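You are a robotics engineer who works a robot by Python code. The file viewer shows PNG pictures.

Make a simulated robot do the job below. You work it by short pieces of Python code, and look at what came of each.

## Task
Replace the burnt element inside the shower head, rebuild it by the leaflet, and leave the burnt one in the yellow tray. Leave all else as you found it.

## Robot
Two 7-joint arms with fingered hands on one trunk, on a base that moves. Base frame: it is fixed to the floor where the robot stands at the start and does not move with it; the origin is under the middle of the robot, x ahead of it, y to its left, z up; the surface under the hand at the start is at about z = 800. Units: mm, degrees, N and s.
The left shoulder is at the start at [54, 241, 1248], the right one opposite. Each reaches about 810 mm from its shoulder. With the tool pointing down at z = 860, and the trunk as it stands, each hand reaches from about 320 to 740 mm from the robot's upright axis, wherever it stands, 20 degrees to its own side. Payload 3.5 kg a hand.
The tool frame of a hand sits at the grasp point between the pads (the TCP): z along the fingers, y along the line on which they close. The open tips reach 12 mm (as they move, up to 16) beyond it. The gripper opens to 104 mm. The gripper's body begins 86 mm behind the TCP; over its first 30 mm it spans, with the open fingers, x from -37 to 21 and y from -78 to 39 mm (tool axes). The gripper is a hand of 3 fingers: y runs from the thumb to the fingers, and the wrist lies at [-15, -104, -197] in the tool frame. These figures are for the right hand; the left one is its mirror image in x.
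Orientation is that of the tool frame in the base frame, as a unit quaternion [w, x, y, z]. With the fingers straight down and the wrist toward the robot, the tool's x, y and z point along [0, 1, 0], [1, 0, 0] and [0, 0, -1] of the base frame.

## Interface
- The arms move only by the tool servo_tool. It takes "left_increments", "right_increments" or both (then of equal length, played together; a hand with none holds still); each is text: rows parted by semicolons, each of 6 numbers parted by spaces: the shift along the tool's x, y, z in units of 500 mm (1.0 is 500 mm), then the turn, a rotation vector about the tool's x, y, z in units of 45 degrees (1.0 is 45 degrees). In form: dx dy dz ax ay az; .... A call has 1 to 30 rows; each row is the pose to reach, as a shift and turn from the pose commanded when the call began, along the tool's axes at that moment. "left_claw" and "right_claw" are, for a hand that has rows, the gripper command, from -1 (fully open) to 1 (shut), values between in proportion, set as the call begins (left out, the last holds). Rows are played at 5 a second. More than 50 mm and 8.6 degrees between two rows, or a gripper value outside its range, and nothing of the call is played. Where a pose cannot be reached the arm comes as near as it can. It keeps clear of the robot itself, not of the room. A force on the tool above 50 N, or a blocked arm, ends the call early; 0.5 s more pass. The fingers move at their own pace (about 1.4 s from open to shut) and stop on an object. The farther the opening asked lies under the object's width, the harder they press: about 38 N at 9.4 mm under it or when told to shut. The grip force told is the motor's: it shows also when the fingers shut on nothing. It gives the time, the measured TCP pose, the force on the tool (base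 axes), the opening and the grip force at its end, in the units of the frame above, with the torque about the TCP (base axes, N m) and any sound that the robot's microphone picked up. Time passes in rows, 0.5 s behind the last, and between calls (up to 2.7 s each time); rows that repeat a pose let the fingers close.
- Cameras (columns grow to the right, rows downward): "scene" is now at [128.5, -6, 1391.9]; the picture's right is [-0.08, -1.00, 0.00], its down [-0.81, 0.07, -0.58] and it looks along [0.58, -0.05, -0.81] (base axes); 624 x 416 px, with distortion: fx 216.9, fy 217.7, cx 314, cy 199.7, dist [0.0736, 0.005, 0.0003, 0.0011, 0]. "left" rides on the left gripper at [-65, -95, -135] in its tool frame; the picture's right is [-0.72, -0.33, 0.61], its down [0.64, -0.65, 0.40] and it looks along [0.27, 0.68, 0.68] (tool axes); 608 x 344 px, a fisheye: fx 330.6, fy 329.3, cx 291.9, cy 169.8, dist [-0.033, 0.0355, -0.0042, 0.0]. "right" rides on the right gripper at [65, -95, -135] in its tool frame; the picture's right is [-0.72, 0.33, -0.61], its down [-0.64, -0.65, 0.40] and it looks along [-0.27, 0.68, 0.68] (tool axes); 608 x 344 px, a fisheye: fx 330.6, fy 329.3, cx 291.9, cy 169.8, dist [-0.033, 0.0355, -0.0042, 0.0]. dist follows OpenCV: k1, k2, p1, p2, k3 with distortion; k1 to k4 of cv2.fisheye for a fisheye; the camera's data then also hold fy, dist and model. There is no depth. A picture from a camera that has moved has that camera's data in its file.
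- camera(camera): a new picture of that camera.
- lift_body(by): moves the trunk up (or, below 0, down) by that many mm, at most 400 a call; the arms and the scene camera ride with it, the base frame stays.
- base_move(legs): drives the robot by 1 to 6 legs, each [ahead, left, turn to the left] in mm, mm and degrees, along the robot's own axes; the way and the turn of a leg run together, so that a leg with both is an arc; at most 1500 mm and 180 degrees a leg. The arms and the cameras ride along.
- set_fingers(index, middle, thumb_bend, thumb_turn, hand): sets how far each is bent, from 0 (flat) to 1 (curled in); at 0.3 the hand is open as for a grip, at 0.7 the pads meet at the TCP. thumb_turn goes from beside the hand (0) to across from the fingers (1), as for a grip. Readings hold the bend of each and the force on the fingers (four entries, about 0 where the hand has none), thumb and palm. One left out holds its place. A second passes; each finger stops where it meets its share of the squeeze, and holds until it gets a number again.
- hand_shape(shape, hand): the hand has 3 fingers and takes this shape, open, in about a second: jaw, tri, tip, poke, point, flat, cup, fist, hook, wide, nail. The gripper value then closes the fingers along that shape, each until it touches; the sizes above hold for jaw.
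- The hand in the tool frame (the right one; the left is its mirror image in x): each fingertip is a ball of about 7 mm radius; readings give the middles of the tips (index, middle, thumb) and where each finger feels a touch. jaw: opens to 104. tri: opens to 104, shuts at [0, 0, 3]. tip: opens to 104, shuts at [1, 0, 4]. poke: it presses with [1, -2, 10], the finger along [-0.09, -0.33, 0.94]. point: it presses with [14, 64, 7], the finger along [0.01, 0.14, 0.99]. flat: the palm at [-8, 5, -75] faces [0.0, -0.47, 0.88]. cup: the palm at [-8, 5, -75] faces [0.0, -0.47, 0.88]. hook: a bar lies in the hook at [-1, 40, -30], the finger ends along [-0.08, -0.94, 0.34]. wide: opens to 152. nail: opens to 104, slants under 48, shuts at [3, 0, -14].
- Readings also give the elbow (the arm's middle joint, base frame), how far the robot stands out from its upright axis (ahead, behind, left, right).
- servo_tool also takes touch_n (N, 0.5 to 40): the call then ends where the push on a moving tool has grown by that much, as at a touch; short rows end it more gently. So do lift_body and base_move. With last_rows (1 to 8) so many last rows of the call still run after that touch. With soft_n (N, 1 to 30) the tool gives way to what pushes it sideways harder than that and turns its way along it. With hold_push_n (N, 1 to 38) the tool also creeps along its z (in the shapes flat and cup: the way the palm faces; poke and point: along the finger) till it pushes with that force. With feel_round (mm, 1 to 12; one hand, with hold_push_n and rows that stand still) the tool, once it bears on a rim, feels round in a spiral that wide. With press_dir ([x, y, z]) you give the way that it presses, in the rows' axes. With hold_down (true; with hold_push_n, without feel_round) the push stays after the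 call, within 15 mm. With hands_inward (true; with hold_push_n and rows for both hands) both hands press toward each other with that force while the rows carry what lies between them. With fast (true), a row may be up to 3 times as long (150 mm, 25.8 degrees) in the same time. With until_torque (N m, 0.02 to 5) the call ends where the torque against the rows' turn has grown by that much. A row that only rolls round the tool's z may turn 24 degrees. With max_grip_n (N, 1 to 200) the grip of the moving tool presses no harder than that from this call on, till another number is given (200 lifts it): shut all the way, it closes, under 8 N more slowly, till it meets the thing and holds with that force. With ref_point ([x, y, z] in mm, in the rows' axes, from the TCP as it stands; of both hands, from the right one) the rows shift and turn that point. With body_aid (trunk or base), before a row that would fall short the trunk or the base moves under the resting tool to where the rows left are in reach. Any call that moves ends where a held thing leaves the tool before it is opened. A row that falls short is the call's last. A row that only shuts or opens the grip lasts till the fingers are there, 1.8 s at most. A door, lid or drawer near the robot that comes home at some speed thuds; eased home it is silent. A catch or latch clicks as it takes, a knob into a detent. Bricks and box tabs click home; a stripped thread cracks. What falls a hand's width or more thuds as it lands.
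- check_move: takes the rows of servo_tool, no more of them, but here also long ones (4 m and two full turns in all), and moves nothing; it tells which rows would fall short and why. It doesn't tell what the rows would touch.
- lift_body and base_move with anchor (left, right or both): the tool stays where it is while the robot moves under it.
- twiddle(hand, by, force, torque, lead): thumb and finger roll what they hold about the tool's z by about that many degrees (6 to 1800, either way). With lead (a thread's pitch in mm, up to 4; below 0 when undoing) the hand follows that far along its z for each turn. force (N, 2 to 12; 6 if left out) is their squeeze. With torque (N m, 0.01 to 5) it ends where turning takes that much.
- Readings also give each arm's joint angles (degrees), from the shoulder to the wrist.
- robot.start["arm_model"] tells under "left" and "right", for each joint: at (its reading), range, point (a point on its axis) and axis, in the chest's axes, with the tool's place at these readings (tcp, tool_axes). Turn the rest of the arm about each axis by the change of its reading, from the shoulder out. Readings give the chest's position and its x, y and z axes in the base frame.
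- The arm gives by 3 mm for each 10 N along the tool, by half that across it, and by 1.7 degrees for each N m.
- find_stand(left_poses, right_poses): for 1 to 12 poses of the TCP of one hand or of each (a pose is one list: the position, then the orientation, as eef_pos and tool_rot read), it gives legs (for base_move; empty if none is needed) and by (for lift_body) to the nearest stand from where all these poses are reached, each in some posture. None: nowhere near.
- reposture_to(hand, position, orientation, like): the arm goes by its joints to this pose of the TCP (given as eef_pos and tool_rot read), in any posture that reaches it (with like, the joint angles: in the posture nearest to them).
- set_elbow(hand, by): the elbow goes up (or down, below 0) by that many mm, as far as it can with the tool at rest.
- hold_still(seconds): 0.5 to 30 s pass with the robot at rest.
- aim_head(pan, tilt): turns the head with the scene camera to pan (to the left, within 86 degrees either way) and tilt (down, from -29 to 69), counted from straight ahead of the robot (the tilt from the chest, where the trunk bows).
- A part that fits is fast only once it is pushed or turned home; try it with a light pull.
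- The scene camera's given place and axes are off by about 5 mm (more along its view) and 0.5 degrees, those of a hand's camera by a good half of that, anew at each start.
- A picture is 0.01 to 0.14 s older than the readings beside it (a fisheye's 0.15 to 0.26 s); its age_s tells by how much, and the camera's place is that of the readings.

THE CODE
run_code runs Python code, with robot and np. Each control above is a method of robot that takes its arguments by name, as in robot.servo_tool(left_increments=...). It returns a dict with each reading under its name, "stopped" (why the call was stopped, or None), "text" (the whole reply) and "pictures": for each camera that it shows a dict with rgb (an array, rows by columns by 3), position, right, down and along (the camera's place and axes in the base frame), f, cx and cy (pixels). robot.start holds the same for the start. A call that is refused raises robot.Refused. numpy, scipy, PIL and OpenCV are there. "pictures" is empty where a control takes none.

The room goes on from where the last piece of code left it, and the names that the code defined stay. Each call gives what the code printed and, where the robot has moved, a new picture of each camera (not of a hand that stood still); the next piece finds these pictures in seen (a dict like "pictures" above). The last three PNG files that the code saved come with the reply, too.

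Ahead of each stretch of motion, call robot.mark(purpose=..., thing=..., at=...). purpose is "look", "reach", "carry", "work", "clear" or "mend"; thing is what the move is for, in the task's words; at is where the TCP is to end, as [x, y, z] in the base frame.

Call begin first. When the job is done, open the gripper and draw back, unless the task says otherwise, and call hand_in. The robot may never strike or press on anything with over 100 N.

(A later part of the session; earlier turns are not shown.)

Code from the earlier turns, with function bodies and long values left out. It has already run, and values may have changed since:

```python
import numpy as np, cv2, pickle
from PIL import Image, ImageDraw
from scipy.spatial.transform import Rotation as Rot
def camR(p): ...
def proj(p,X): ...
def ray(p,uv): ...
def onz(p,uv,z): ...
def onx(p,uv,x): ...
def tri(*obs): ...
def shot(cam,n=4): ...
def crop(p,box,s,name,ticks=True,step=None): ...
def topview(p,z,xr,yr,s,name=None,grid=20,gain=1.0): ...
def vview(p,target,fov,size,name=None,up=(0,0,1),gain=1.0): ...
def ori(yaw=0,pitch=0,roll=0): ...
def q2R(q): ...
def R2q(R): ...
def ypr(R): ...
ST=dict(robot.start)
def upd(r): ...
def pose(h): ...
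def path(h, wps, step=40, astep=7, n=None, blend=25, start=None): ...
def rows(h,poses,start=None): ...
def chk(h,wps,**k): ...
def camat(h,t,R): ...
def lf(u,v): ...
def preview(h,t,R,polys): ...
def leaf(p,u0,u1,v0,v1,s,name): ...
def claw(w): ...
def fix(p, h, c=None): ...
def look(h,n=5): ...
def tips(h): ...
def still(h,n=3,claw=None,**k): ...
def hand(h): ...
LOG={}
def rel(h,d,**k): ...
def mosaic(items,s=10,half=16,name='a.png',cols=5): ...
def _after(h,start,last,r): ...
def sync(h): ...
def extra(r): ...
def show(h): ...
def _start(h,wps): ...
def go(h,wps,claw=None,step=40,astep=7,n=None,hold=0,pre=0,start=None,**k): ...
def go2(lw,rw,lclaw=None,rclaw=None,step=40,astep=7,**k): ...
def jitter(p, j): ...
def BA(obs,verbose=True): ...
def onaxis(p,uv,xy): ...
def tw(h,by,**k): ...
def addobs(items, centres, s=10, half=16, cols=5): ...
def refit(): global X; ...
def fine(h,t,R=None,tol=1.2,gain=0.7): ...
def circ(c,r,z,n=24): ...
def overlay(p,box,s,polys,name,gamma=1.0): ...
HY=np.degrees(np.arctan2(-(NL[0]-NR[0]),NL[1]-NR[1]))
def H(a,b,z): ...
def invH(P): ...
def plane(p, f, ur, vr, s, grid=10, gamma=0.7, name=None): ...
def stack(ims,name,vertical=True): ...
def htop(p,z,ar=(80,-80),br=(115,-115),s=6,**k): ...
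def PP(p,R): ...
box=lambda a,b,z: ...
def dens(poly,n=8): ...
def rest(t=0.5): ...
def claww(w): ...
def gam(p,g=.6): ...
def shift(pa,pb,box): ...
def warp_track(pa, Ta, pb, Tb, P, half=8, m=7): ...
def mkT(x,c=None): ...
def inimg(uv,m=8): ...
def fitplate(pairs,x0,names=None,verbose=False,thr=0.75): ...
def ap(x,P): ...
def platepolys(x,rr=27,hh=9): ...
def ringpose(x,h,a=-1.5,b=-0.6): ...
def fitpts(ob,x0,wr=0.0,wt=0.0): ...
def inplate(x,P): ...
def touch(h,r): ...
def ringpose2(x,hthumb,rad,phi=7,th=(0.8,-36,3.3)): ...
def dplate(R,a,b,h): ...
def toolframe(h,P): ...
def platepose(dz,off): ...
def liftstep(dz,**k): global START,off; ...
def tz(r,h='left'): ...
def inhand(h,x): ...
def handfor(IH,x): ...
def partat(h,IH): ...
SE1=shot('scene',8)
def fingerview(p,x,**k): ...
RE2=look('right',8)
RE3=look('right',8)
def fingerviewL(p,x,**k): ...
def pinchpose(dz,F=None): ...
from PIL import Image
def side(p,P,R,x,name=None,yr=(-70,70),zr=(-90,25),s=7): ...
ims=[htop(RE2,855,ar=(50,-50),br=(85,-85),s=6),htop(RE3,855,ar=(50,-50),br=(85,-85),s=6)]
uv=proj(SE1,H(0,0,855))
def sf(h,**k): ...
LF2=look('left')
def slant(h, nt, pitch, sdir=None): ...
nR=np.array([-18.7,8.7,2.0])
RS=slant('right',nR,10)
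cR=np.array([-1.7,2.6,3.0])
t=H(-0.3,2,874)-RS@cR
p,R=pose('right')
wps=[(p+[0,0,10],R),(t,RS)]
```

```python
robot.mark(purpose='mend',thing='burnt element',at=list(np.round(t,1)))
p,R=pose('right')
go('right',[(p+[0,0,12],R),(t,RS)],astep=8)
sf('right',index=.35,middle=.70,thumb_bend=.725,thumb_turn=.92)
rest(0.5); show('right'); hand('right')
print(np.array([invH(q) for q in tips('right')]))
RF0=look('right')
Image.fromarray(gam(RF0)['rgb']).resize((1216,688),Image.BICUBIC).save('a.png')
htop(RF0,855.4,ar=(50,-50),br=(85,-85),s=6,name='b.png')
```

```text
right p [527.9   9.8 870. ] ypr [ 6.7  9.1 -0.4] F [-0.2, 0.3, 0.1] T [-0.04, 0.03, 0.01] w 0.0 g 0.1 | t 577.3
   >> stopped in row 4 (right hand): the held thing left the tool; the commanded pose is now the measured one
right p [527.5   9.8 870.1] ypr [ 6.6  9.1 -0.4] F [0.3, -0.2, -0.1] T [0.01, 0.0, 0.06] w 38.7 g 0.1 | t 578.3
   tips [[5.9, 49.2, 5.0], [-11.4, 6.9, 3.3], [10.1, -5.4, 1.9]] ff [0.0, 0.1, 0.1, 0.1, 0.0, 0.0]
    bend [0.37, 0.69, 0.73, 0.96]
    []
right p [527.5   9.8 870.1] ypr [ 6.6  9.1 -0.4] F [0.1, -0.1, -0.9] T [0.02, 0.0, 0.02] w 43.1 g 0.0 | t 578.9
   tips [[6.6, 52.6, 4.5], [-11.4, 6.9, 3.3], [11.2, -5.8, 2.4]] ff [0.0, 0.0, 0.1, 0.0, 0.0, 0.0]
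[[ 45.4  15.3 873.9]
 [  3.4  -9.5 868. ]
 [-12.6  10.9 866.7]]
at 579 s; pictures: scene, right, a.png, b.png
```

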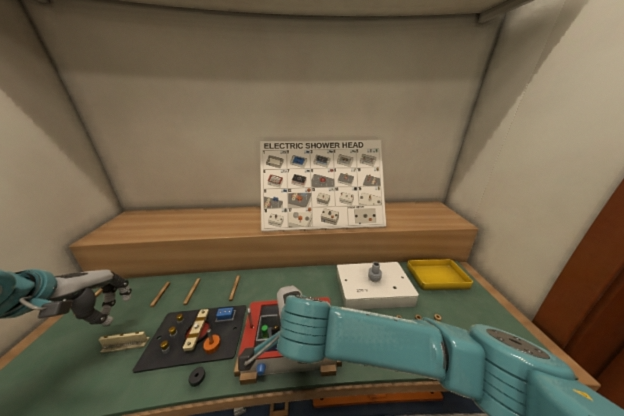

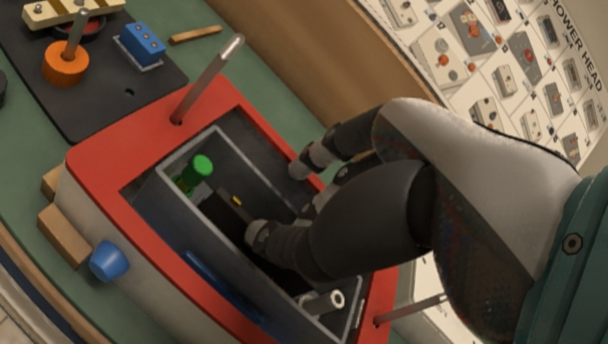

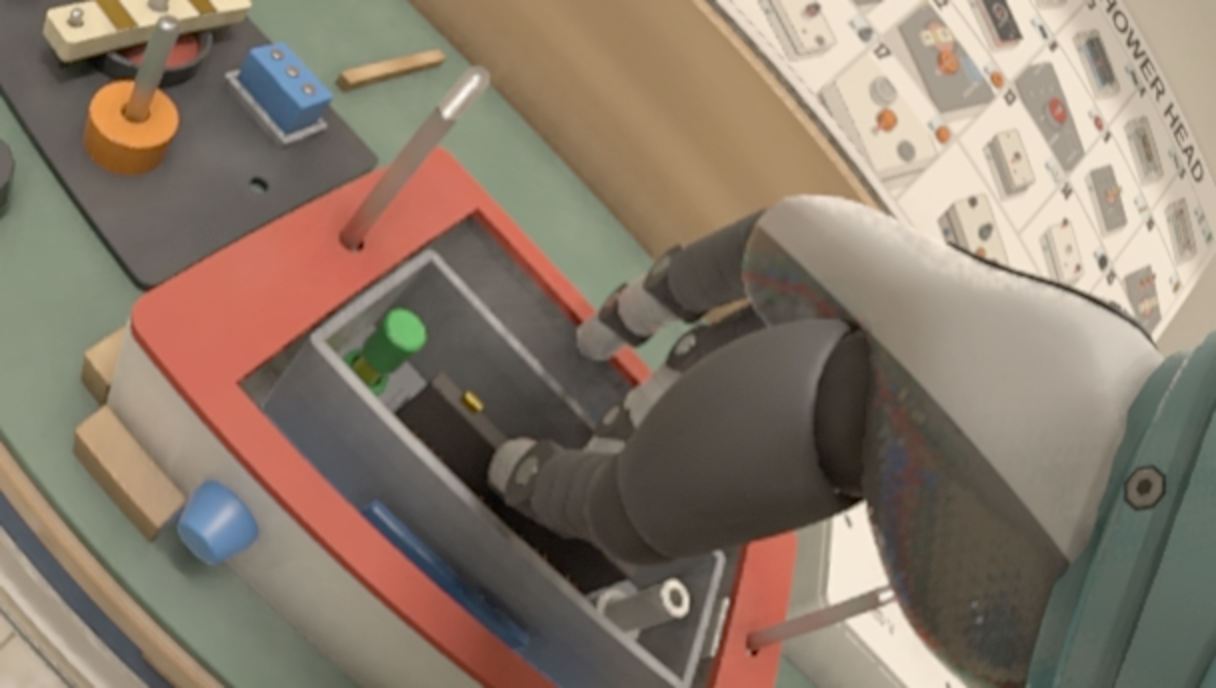

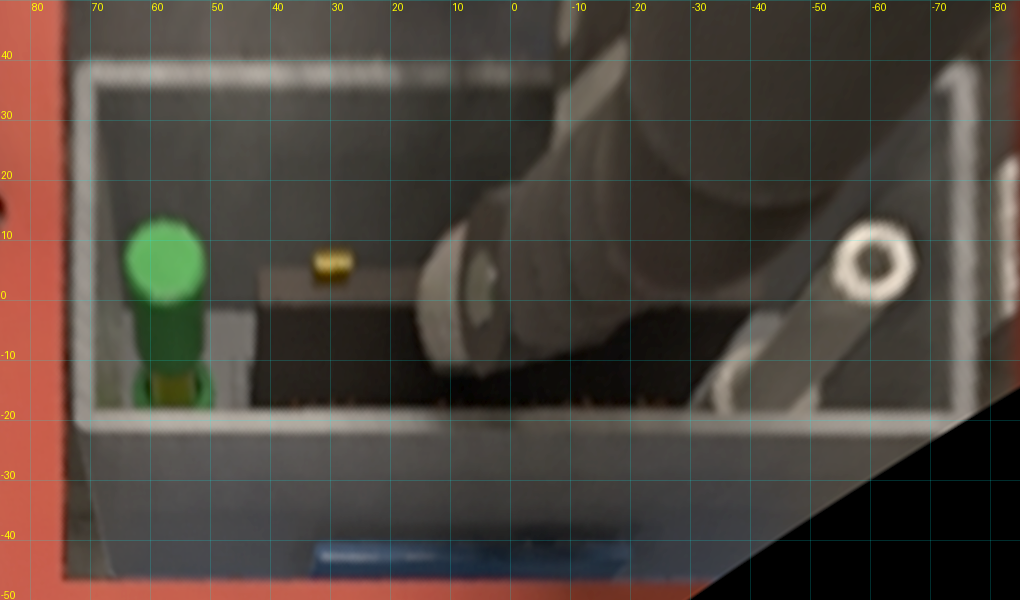

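```python
def chpolys():
    return [H(np.array([-26,26,26,-26,-26]),np.array([-69,-69,69,69,-69]),861),H(np.array([-3.3,2.7,2.7,-3.3,-3.3]),np.array([-41,-41,43,43,-41]),855.4),
            [[536.3,93.6,927.5],[536.3,93.6,867.5]],[[529.5,-76,927.5],[529.5,-76,867.5]]]
overlay(RF0,(40,10,480,344),2.5,chpolys(),'a.png',0.6)
overlay(RE3,(40,10,480,344),2.5,chpolys(),'b.png',0.6)
print(t, RS@cR)
robot.mark(purpose='mend',thing='burnt element',at=list(np.round(t,1)))
go('right',[(t,RS)],astep=8,hold=2)
hand('right'); print(np.array([invH(q) for q in tips('right')]))
RF1=look('right')
overlay(RF1,(130,40,530,344),3,chpolys(),'c.png',0.6)
```

```text
[529.8   9.  876.4] [ 3.   2.  -2.4]
right p [530.4  10.  874.9] ypr [62.3 11.3 -0.6] F [0.7, 0.4, -0.6] T [-0.01, 0.01, 0.0] w 43.2 g 0.0 | t 581.1
   tips [[6.6, 52.6, 4.5], [-11.4, 6.9, 3.3], [11.2, -5.8, 2.4]] ff [0.1, 0.0, 0.1, 0.1, 0.0, 0.1]
[[ 13.9  51.2 880.7]
 [ 10.8   2.7 873.1]
 [-15.    1.1 871.3]]
at 581 s; pictures: scene, right, a.png, b.png, c.png
```

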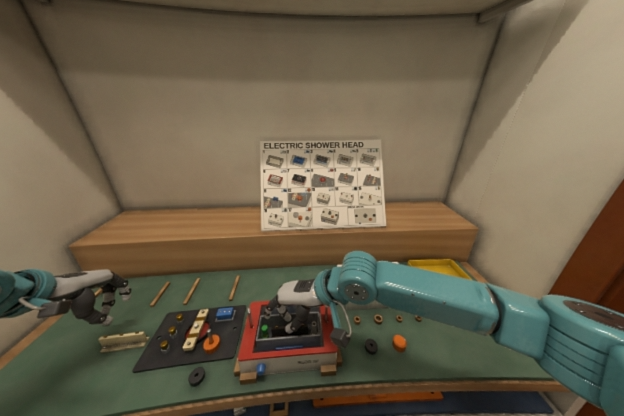

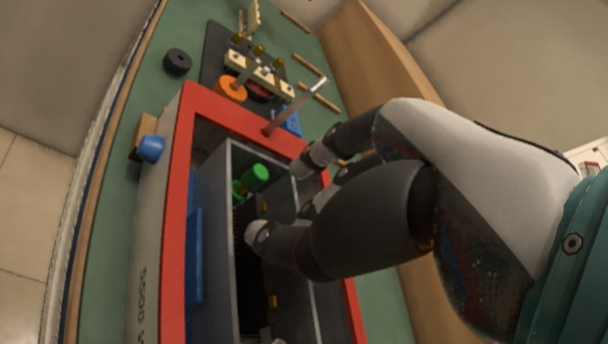

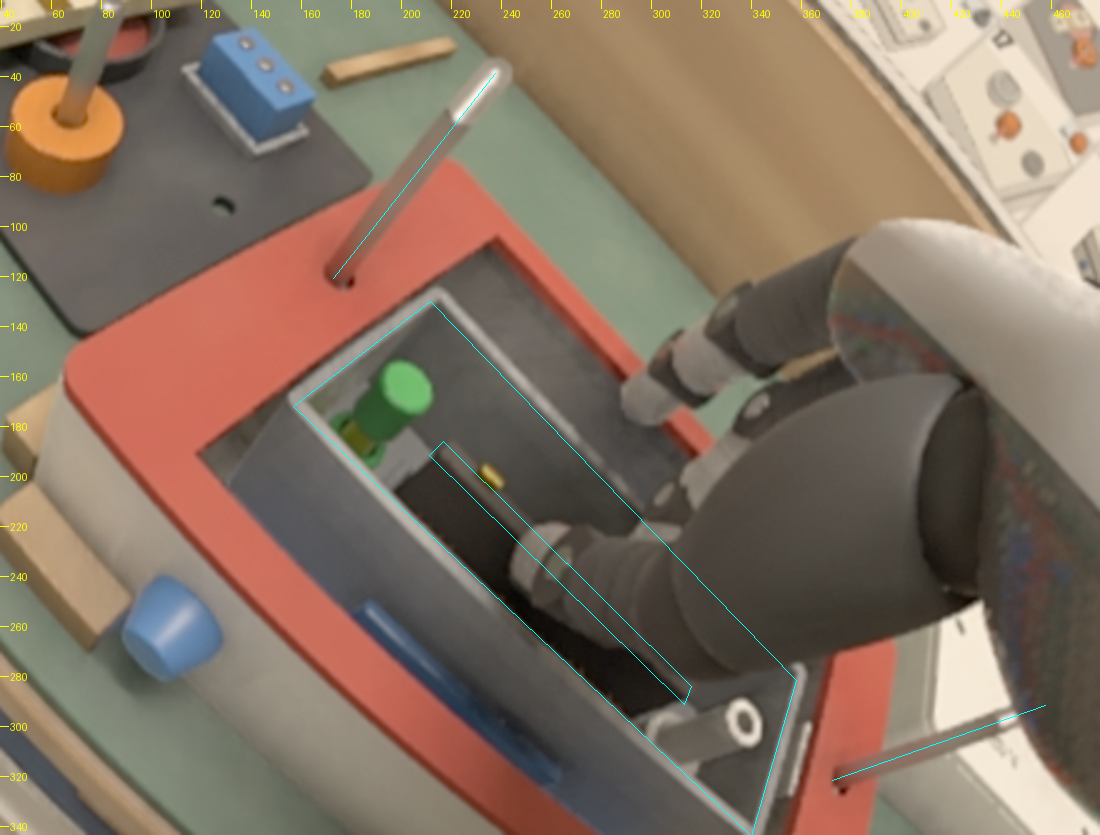

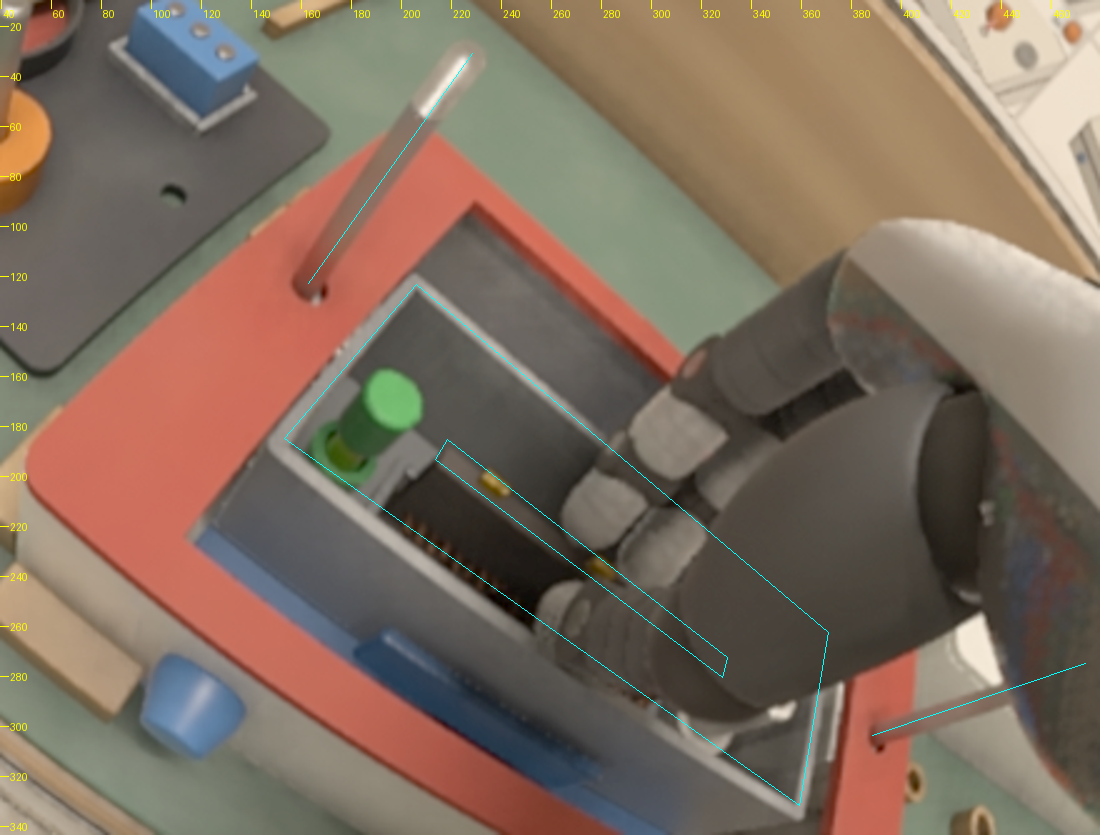

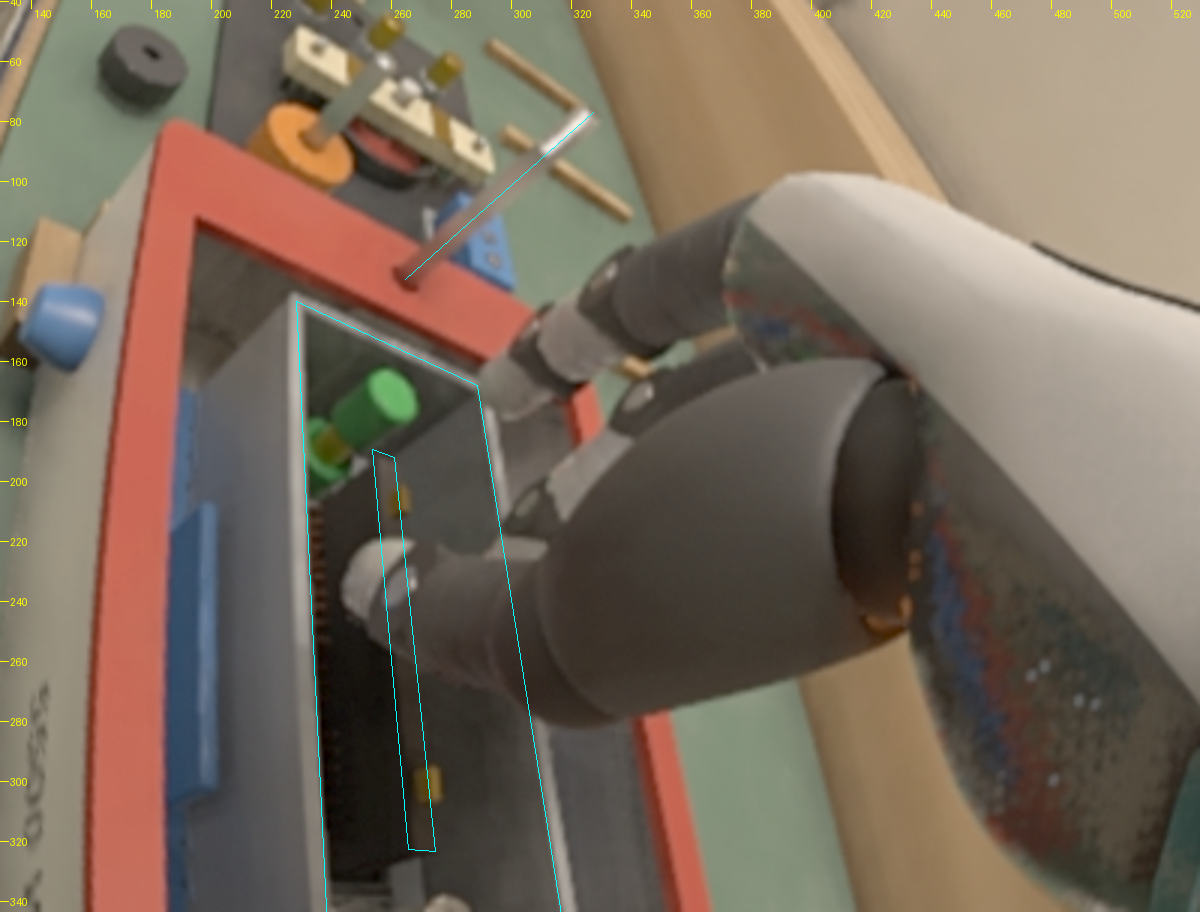

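```python
htop(RF1,855.4,ar=(50,-50),br=(85,-85),s=7,gamma=.5,name='a.png')
htop(RF1,861,ar=(50,-50),br=(85,-85),s=7,gamma=.5,name='b.png')
```

```text
at 581 s; pictures: a.png, b.png
```

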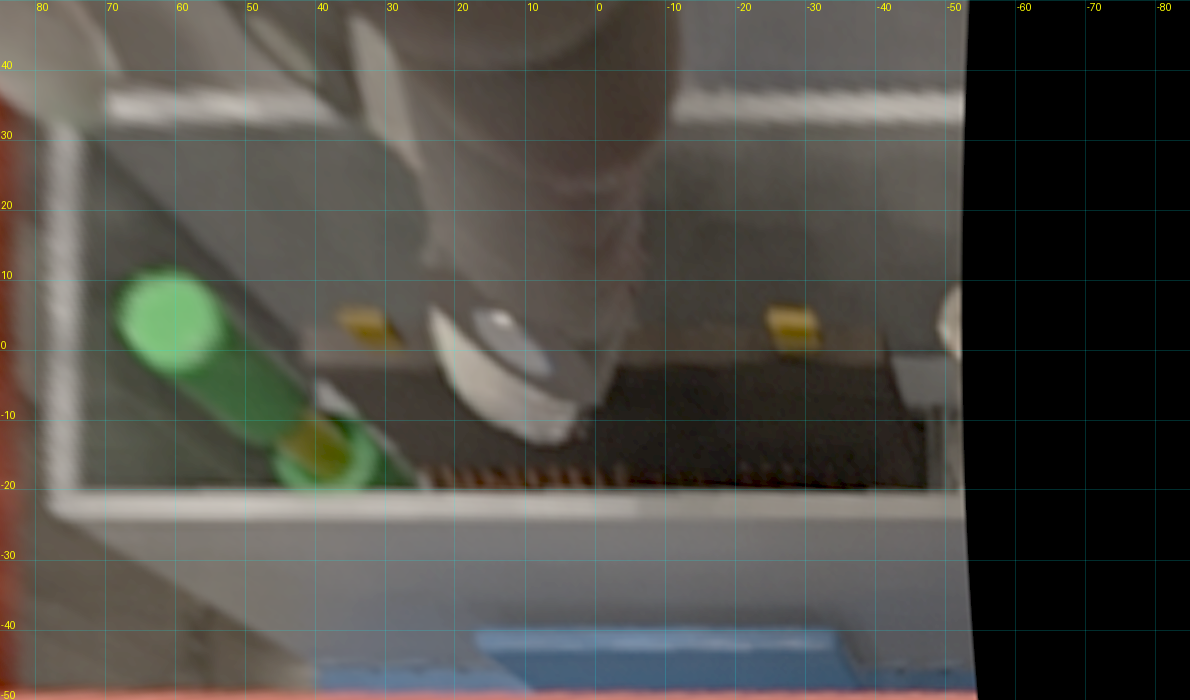

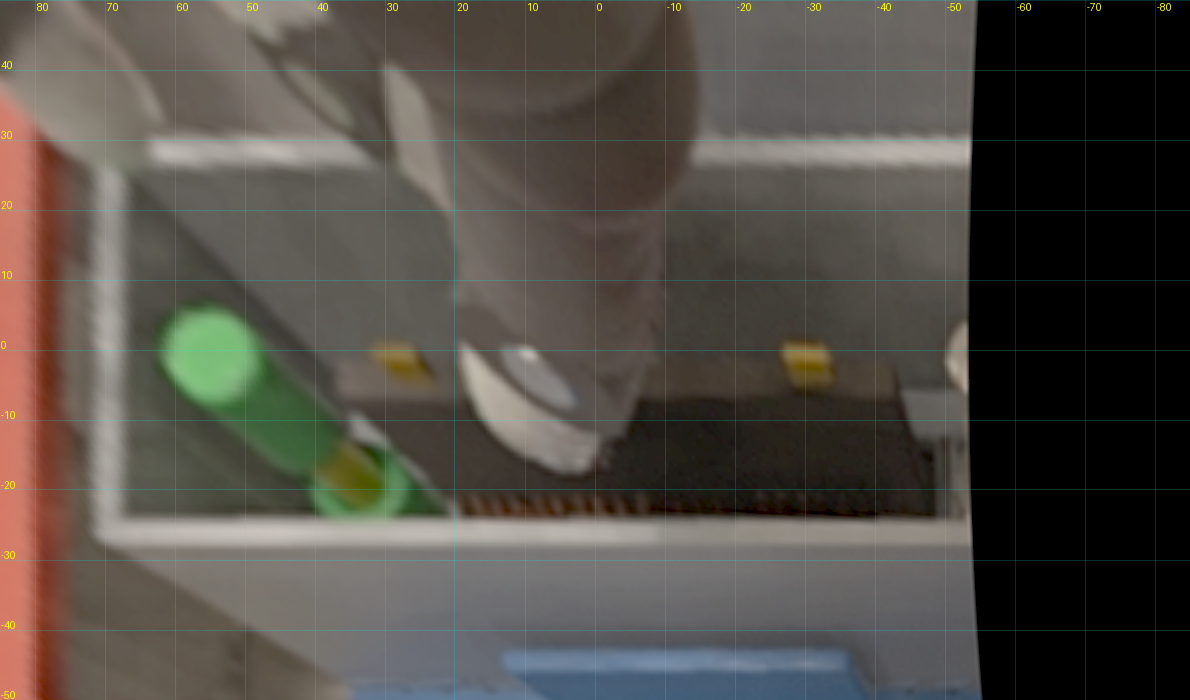

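```python
p,R=pose('right')
T_=tips('right'); mid=(T_[1]+T_[2])/2
d=H(0.5,1.5,849)-mid; print(d)
robot.mark(purpose='reach',thing='burnt element',at=list(np.round(p+d,1)))
r=go('right',[(p+[d[0],d[1],-6],RS),(p+d,RS)],step=5,touch_n=2.5,hold=2)
hand('right'); touch('right',r); print(np.array([invH(q) for q in tips('right')]))
rest(0.5);RF2=look('right')
overlay(RF2,(160,90,400,344),4,chpolys(),'c.png',0.5)
```

```text
[  2.6  -0.5 -23.2]
right p [533.2   6.6 850.8] ypr [62.3 11.3 -0.6] F [-0.5, -0.4, 0.6] T [0.02, -0.02, 0.0] w 43.2 g 0.0 | t 582.9
   tips [[6.6, 52.6, 4.5], [-11.4, 6.9, 3.3], [11.2, -5.8, 2.4]] ff [0.1, 0.0, 0.0, 0.0, 0.2, 0.0]
    []
[[ 16.9  47.9 856.6]
 [ 13.7  -0.6 849. ]
 [-12.1  -2.2 847.2]]
at 583 s; pictures: scene, right, c.png
```

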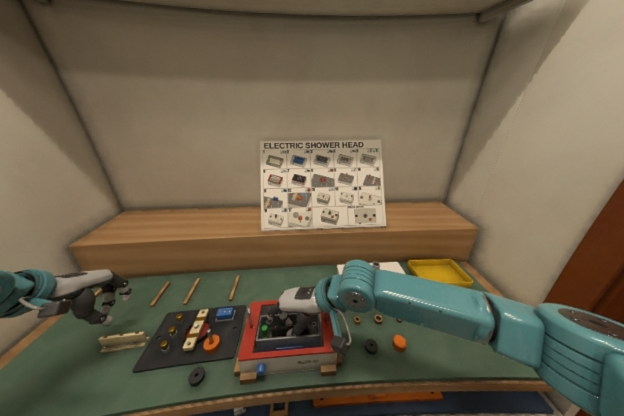

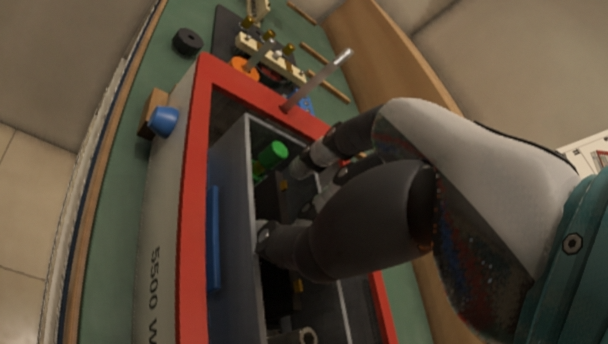

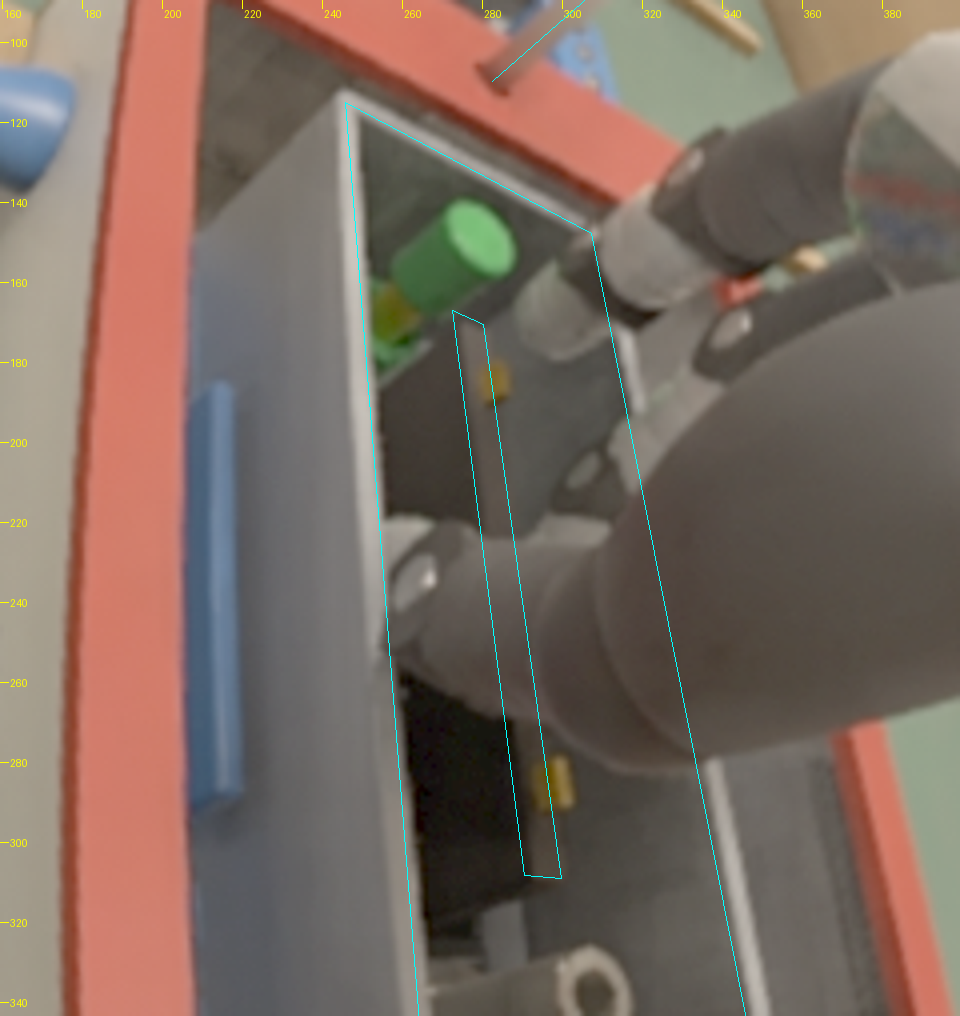

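```python
p,R=pose('right')
d=H(-2.3,1,0)-H(0,0,0)
robot.mark(purpose='reach',thing='burnt element',at=list(np.round(p+d,1)))
r=go('right',[(p+d,RS)],step=2,touch_n=1.5,hold=1)
hand('right'); touch('right',r); print(np.array([invH(q) for q in tips('right')]))
sf('right',thumb_turn=1.0)
print(np.array([invH(q) for q in tips('right')]))
r=rest(0.5); show('right'); hand('right'); touch('right',r)
RF3=look('right')
overlay(RF3,(160,90,400,344),4,chpolys(),'c.png',0.5)
```

```text
right p [529.9   9.4 852.6] ypr [62.3 11.5 -1.3] F [0.0, -0.6, -0.1] T [-0.01, 0.01, 0.0] w 40.0 g 0.1 | t 584.6
   tips [[6.6, 52.6, 4.5], [-11.4, 6.9, 3.3], [10.9, -2.1, 0.6]] ff [0.0, 0.0, 0.1, 0.0, 0.1, 0.0]
    []
[[ 13.4  50.5 858.6]
 [ 10.4   2.1 851. ]
 [-13.8   3.3 851.3]]
right p [529.2   9.3 852.6] ypr [62.  11.3 -0.8] F [-2.9, 0.1, 0.8] T [0.02, 0.04, -0.09] w 41.8 g 9.2 | t 585.6
   tips [[6.6, 52.6, 4.5], [-10.3, 8.1, 3.7], [0.9, -4.1, 0.6]] ff [0.5, 7.6, 0.0, 0.1, 10.6, 0.0]
    bend [0.35, 0.69, 0.72, 1.0]
    ['right_touch: [[12.6, 52.8, 4.2], [-6.7, 6.0, 3.1], [-3.9, -2.7, 5.4]]']
[[ 13.   50.4 858.4]
 [  9.2   3.5 850.7]
 [ -6.4  -2.9 851.2]]
right p [529.2   9.4 852.6] ypr [62.  11.3 -0.8] F [-2.6, 0.7, -0.1] T [0.06, 0.05, -0.09] w 42.0 g 9.4 | t 586.1
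   tips [[6.6, 52.6, 4.5], [-10.3, 8.1, 3.7], [0.9, -4.1, 0.6]] ff [0.3, 7.9, 0.0, 0.1, 10.7, 0.0]
    ['right_touch: [-, [-6.5, 6.0, 2.6], [-4.1, -2.2, 4.5]]']
at 586 s; pictures: scene, right, c.png
```

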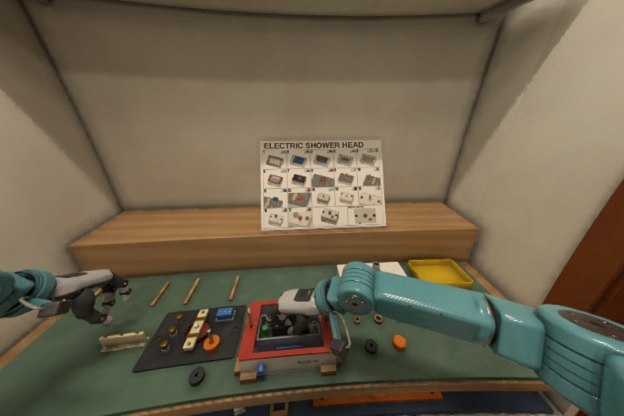

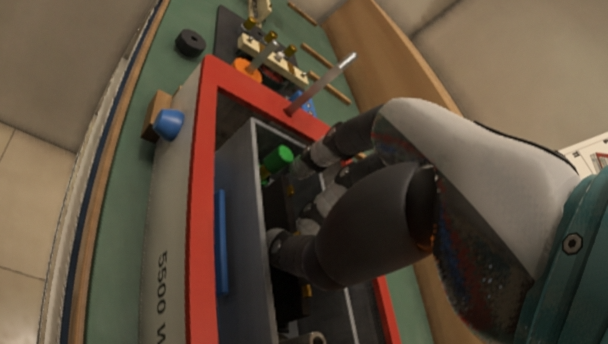

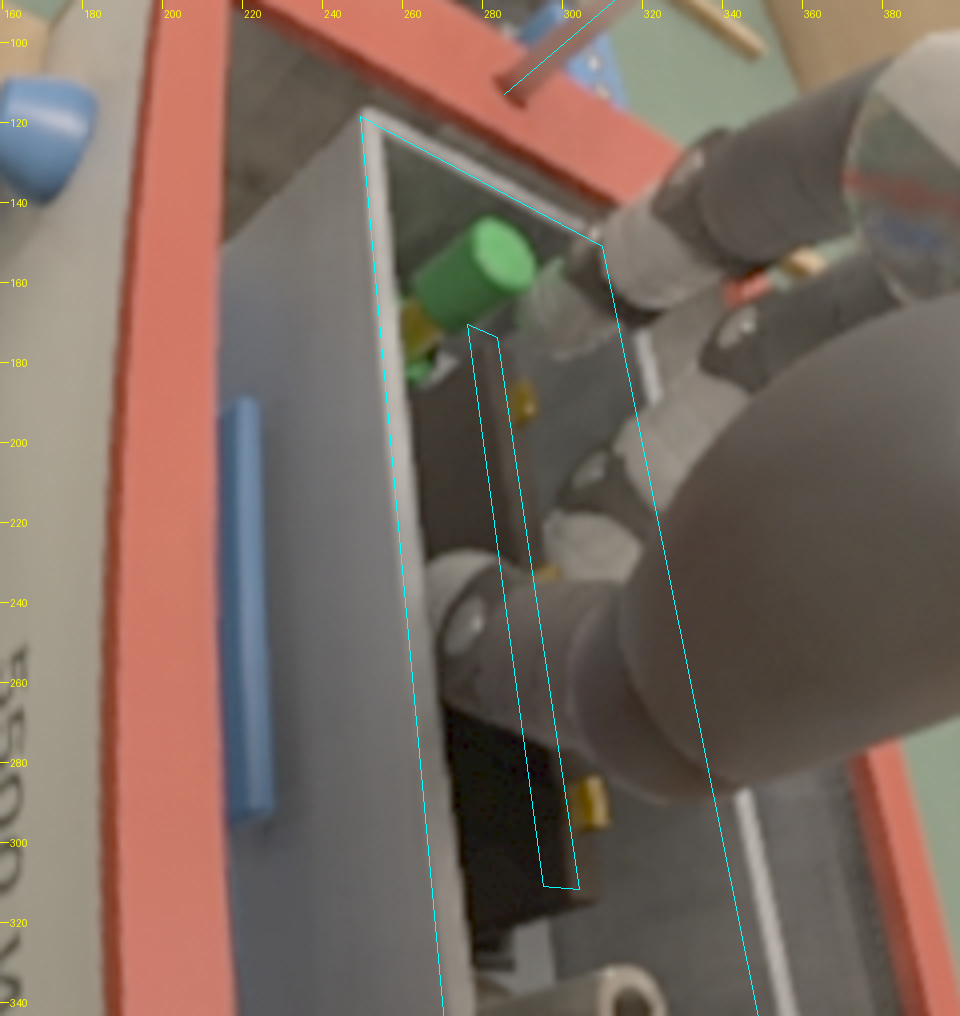

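```python
robot.mark(purpose='reach',thing='burnt element',at=[529.2,9.4,852.6])
sf('right',middle=.75,index=.375)
print(np.array([invH(q) for q in tips('right')]))
r=rest(0.5); show('right'); hand('right'); touch('right',r)
RF4=look('right')
overlay(RF4,(160,90,400,344),4,chpolys(),'c.png',0.5)
```

```text
right p [531.4  10.6 852.4] ypr [62.3 11.5 -1.1] F [-0.1, 0.5, 0.4] T [0.0, 0.01, 0.01] w 40.3 g 5.6 | t 587.0
   tips [[6.2, 49.7, 3.8], [-11.7, 2.2, 1.0], [3.4, -6.7, 2.0]] ff [0.0, 5.3, 0.1, 0.0, 5.2, 0.0]
    bend [0.37, 0.72, 0.71, 1.0]
    ['right_touch: [-, [-6.8, 0.9, -0.3], [-2.1, -2.7, 2.3]]']
[[ 14.   48.9 858.5]
 [  9.9  -1.3 852.1]
 [ -7.4  -2.5 849. ]]
right p [531.3  10.5 852.4] ypr [62.3 11.4 -1.1] F [0.9, 0.1, -0.3] T [0.01, 0.04, 0.02] w 40.4 g 5.7 | t 587.5
   tips [[6.2, 49.7, 3.8], [-11.7, 2.2, 1.0], [3.4, -6.7, 2.0]] ff [0.1, 5.5, 0.0, 0.0, 5.4, 0.0]
    ['right_touch: [-, [-7.1, -0.2, 0.0], [-1.1, -3.7, 2.2]]']
at 588 s; pictures: scene, c.png
```

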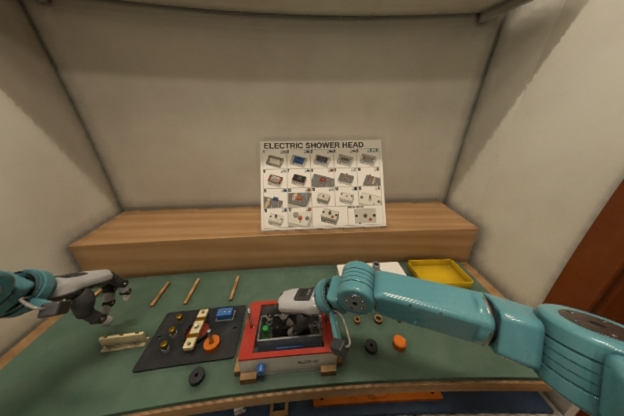

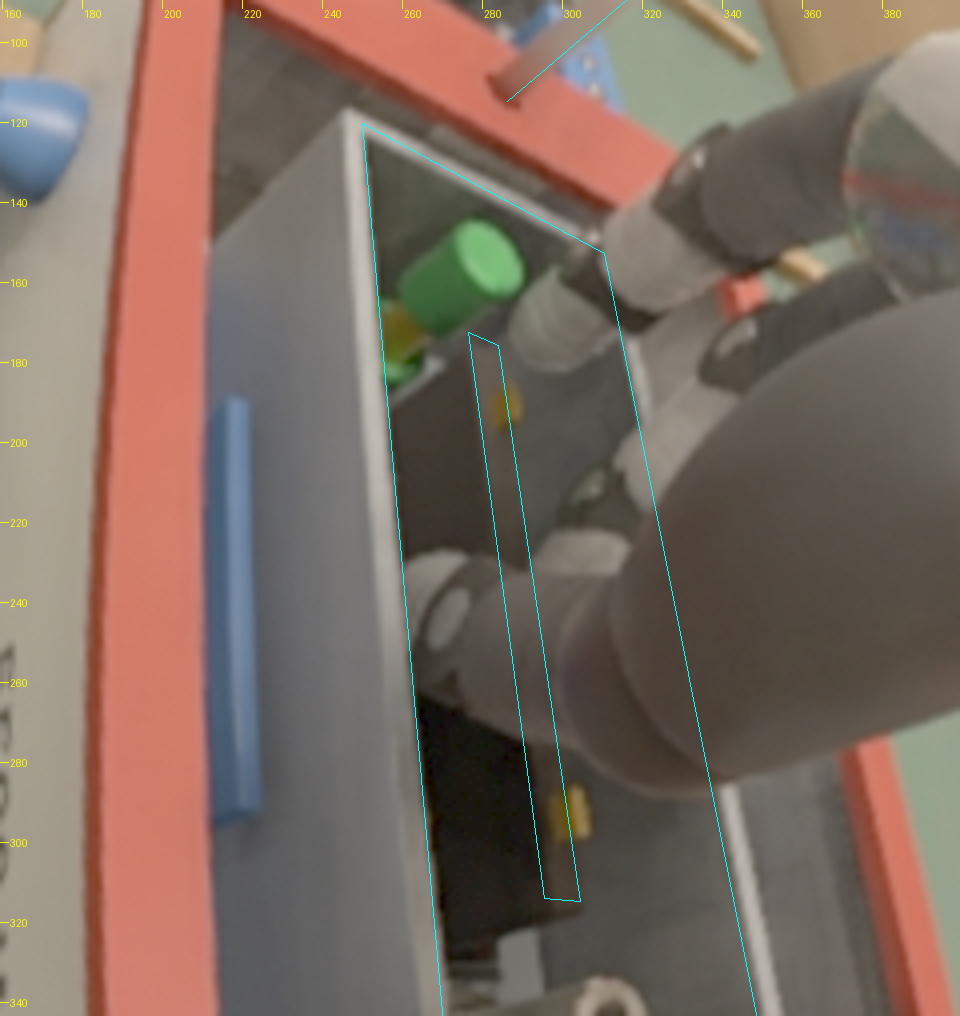

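```python
p,R=pose('right')
robot.mark(purpose='reach',thing='burnt element',at=list(np.round(p+[0,0,-5],1)))
r=go('right',[(p+[0,0,-5.5],R)],step=2,touch_n=12,hold=2)
hand('right'); touch('right',r); print(np.array([invH(q) for q in tips('right')]))
RF5=look('right')
overlay(RF5,(160,90,400,344),4,chpolys(),'c.png',0.5)
```

```text
right p [530.9  10.6 850.7] ypr [62.2 11.7 -1.3] F [2.4, -0.7, 4.8] T [-0.01, 0.04, -0.01] w 40.2 g 15.6 | t 589.2
   tips [[6.2, 49.7, 3.8], [-8.3, 3.1, -0.3], [4.8, -6.1, 2.3]] ff [0.1, 16.9, 0.1, 0.1, 15.1, 0.1]
    ['right_touch: [-, [-4.5, -0.2, 2.6], [0.0, -3.5, 4.3]]']
[[ 13.6  48.9 856.9]
 [  6.5   0.7 851.8]
 [ -8.9  -1.3 847.1]]
at 589 s; pictures: scene, c.png
```

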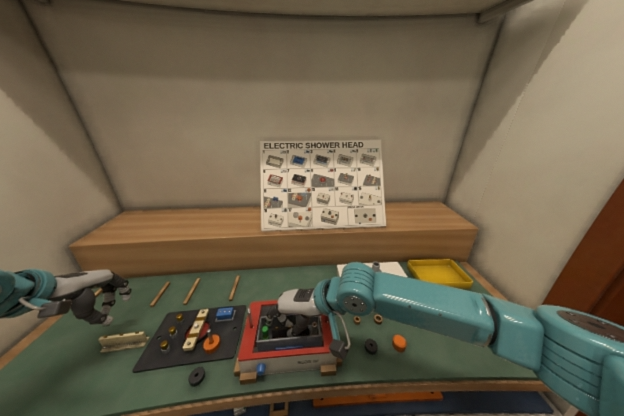

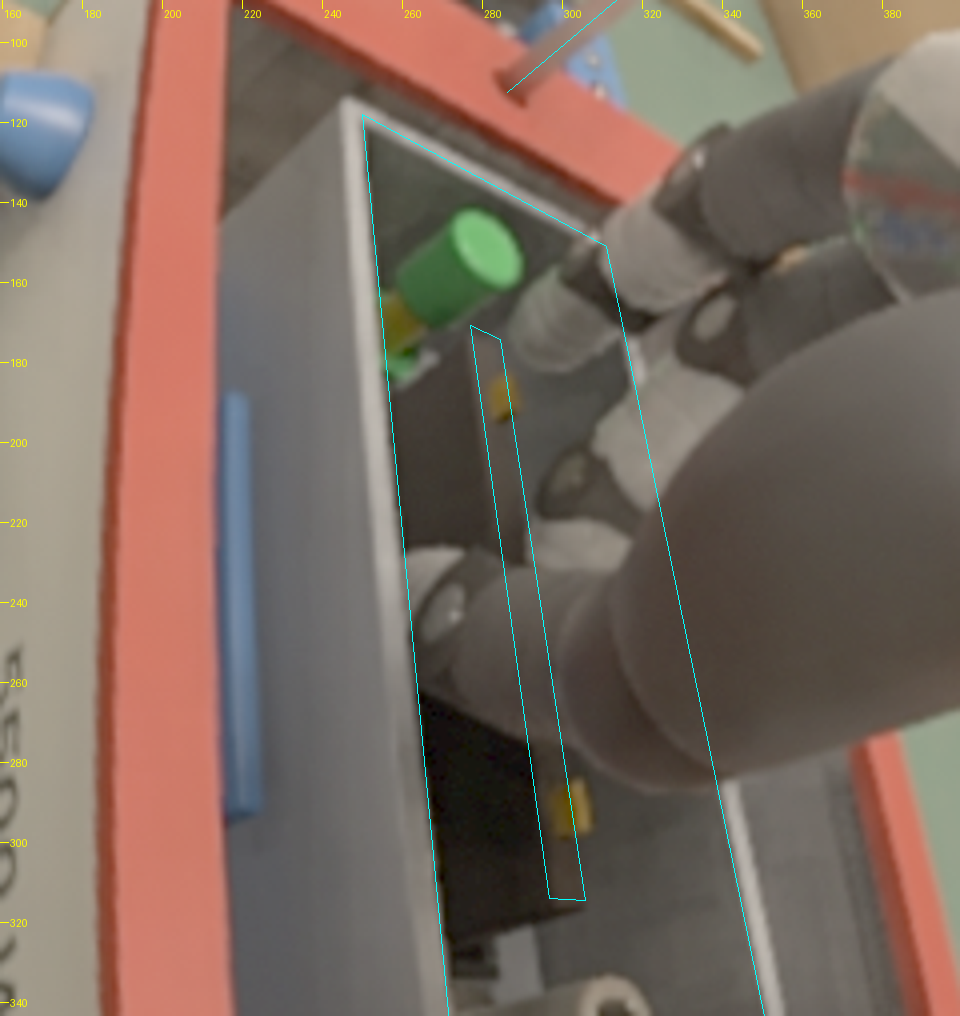

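```python
p,R=pose('right')
LOG['burnt_grip']=(p.copy(),R.copy(),ST['right_fingertips'])
robot.mark(purpose='work',thing='burnt element',at=list(np.round(p+[0,0,12],1)))
r=go('right',[(p+[0,0,12],RS)],step=2.5,touch_n=25,hold=2)
hand('right'); touch('right',r); print(np.array([invH(q) for q in tips('right')]))
RF6=look('right')
overlay(RF6,(160,90,400,344),4,chpolys(),'c.png',0.5)
```

```text
right p [531.5  11.2 859.2] ypr [62.5 11.3 -0.7] F [-0.8, 1.0, -1.1] T [0.01, 0.01, -0.01] w 41.3 g 14.0 | t 591.0
   tips [[6.2, 49.7, 3.8], [-8.3, 3.1, -0.3], [4.4, -7.0, 2.8]] ff [0.0, 13.4, 0.0, 0.1, 13.9, 0.1]
    ['right_touch: [-, [-5.2, -0.3, 3.9], [-0.2, -3.9, 3.0]]']
[[ 13.9  49.6 865.1]
 [  7.1   1.4 860.2]
 [ -8.3  -1.6 855. ]]
at 591 s; pictures: scene, right, c.png
```

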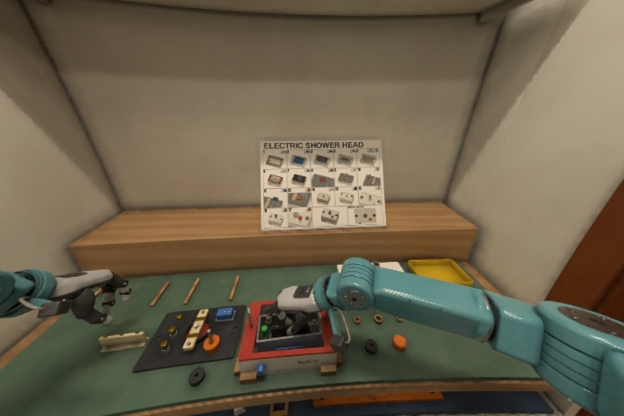

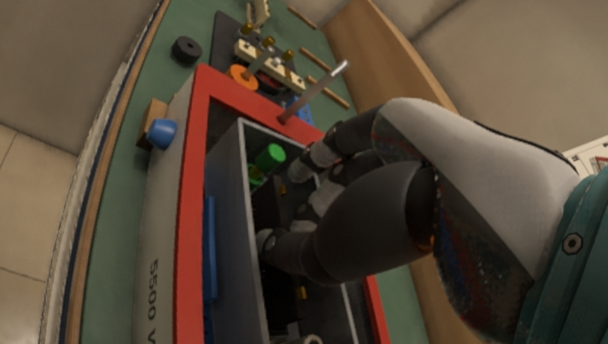

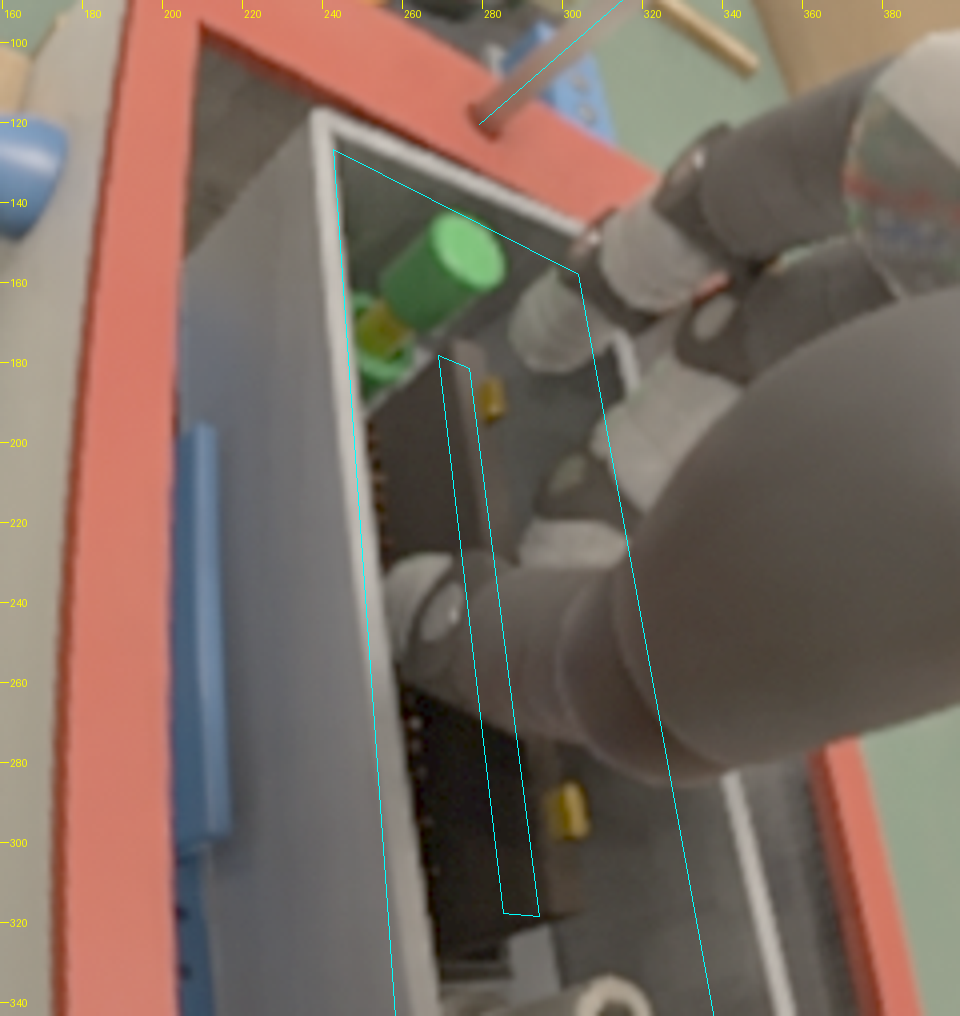

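```python
RF6=look('right',10)
ims=[]
for n in ['RF2','RF3','RF5','RF6']:
    p_=globals()[n]; crop(gam(p_,.42),(235,105,355,344),4,'t.png'); im=Image.open('t.png').copy(); ImageDraw.Draw(im).text((200,30),n,fill='cyan'); ims.append(im)
stack(ims,'a.png',vertical=False)
SF=shot('scene',8); uv=proj(SF,H(0,0,855))
crop(gam(SF),(int(uv[0])-60,int(uv[1])-50,int(uv[0])+60,int(uv[1])+45),9,'b.png')
r=rest(1.0); print(ST['right_mean force'] if 'right_mean force' in ST else r['text']); hand('right'); touch('right',r)
```

```text
[-0.47, 0.03, -1.14]
   tips [[6.2, 49.7, 3.8], [-8.3, 3.1, -0.3], [4.4, -7.0, 2.8]] ff [0.0, 13.2, 0.1, 0.1, 13.7, 0.0]
    ['right_touch: [-, [-4.4, -0.6, 4.6], [0.3, -4.1, 3.0]]']
at 592 s; pictures: scene, t.png, a.png, b.png
```

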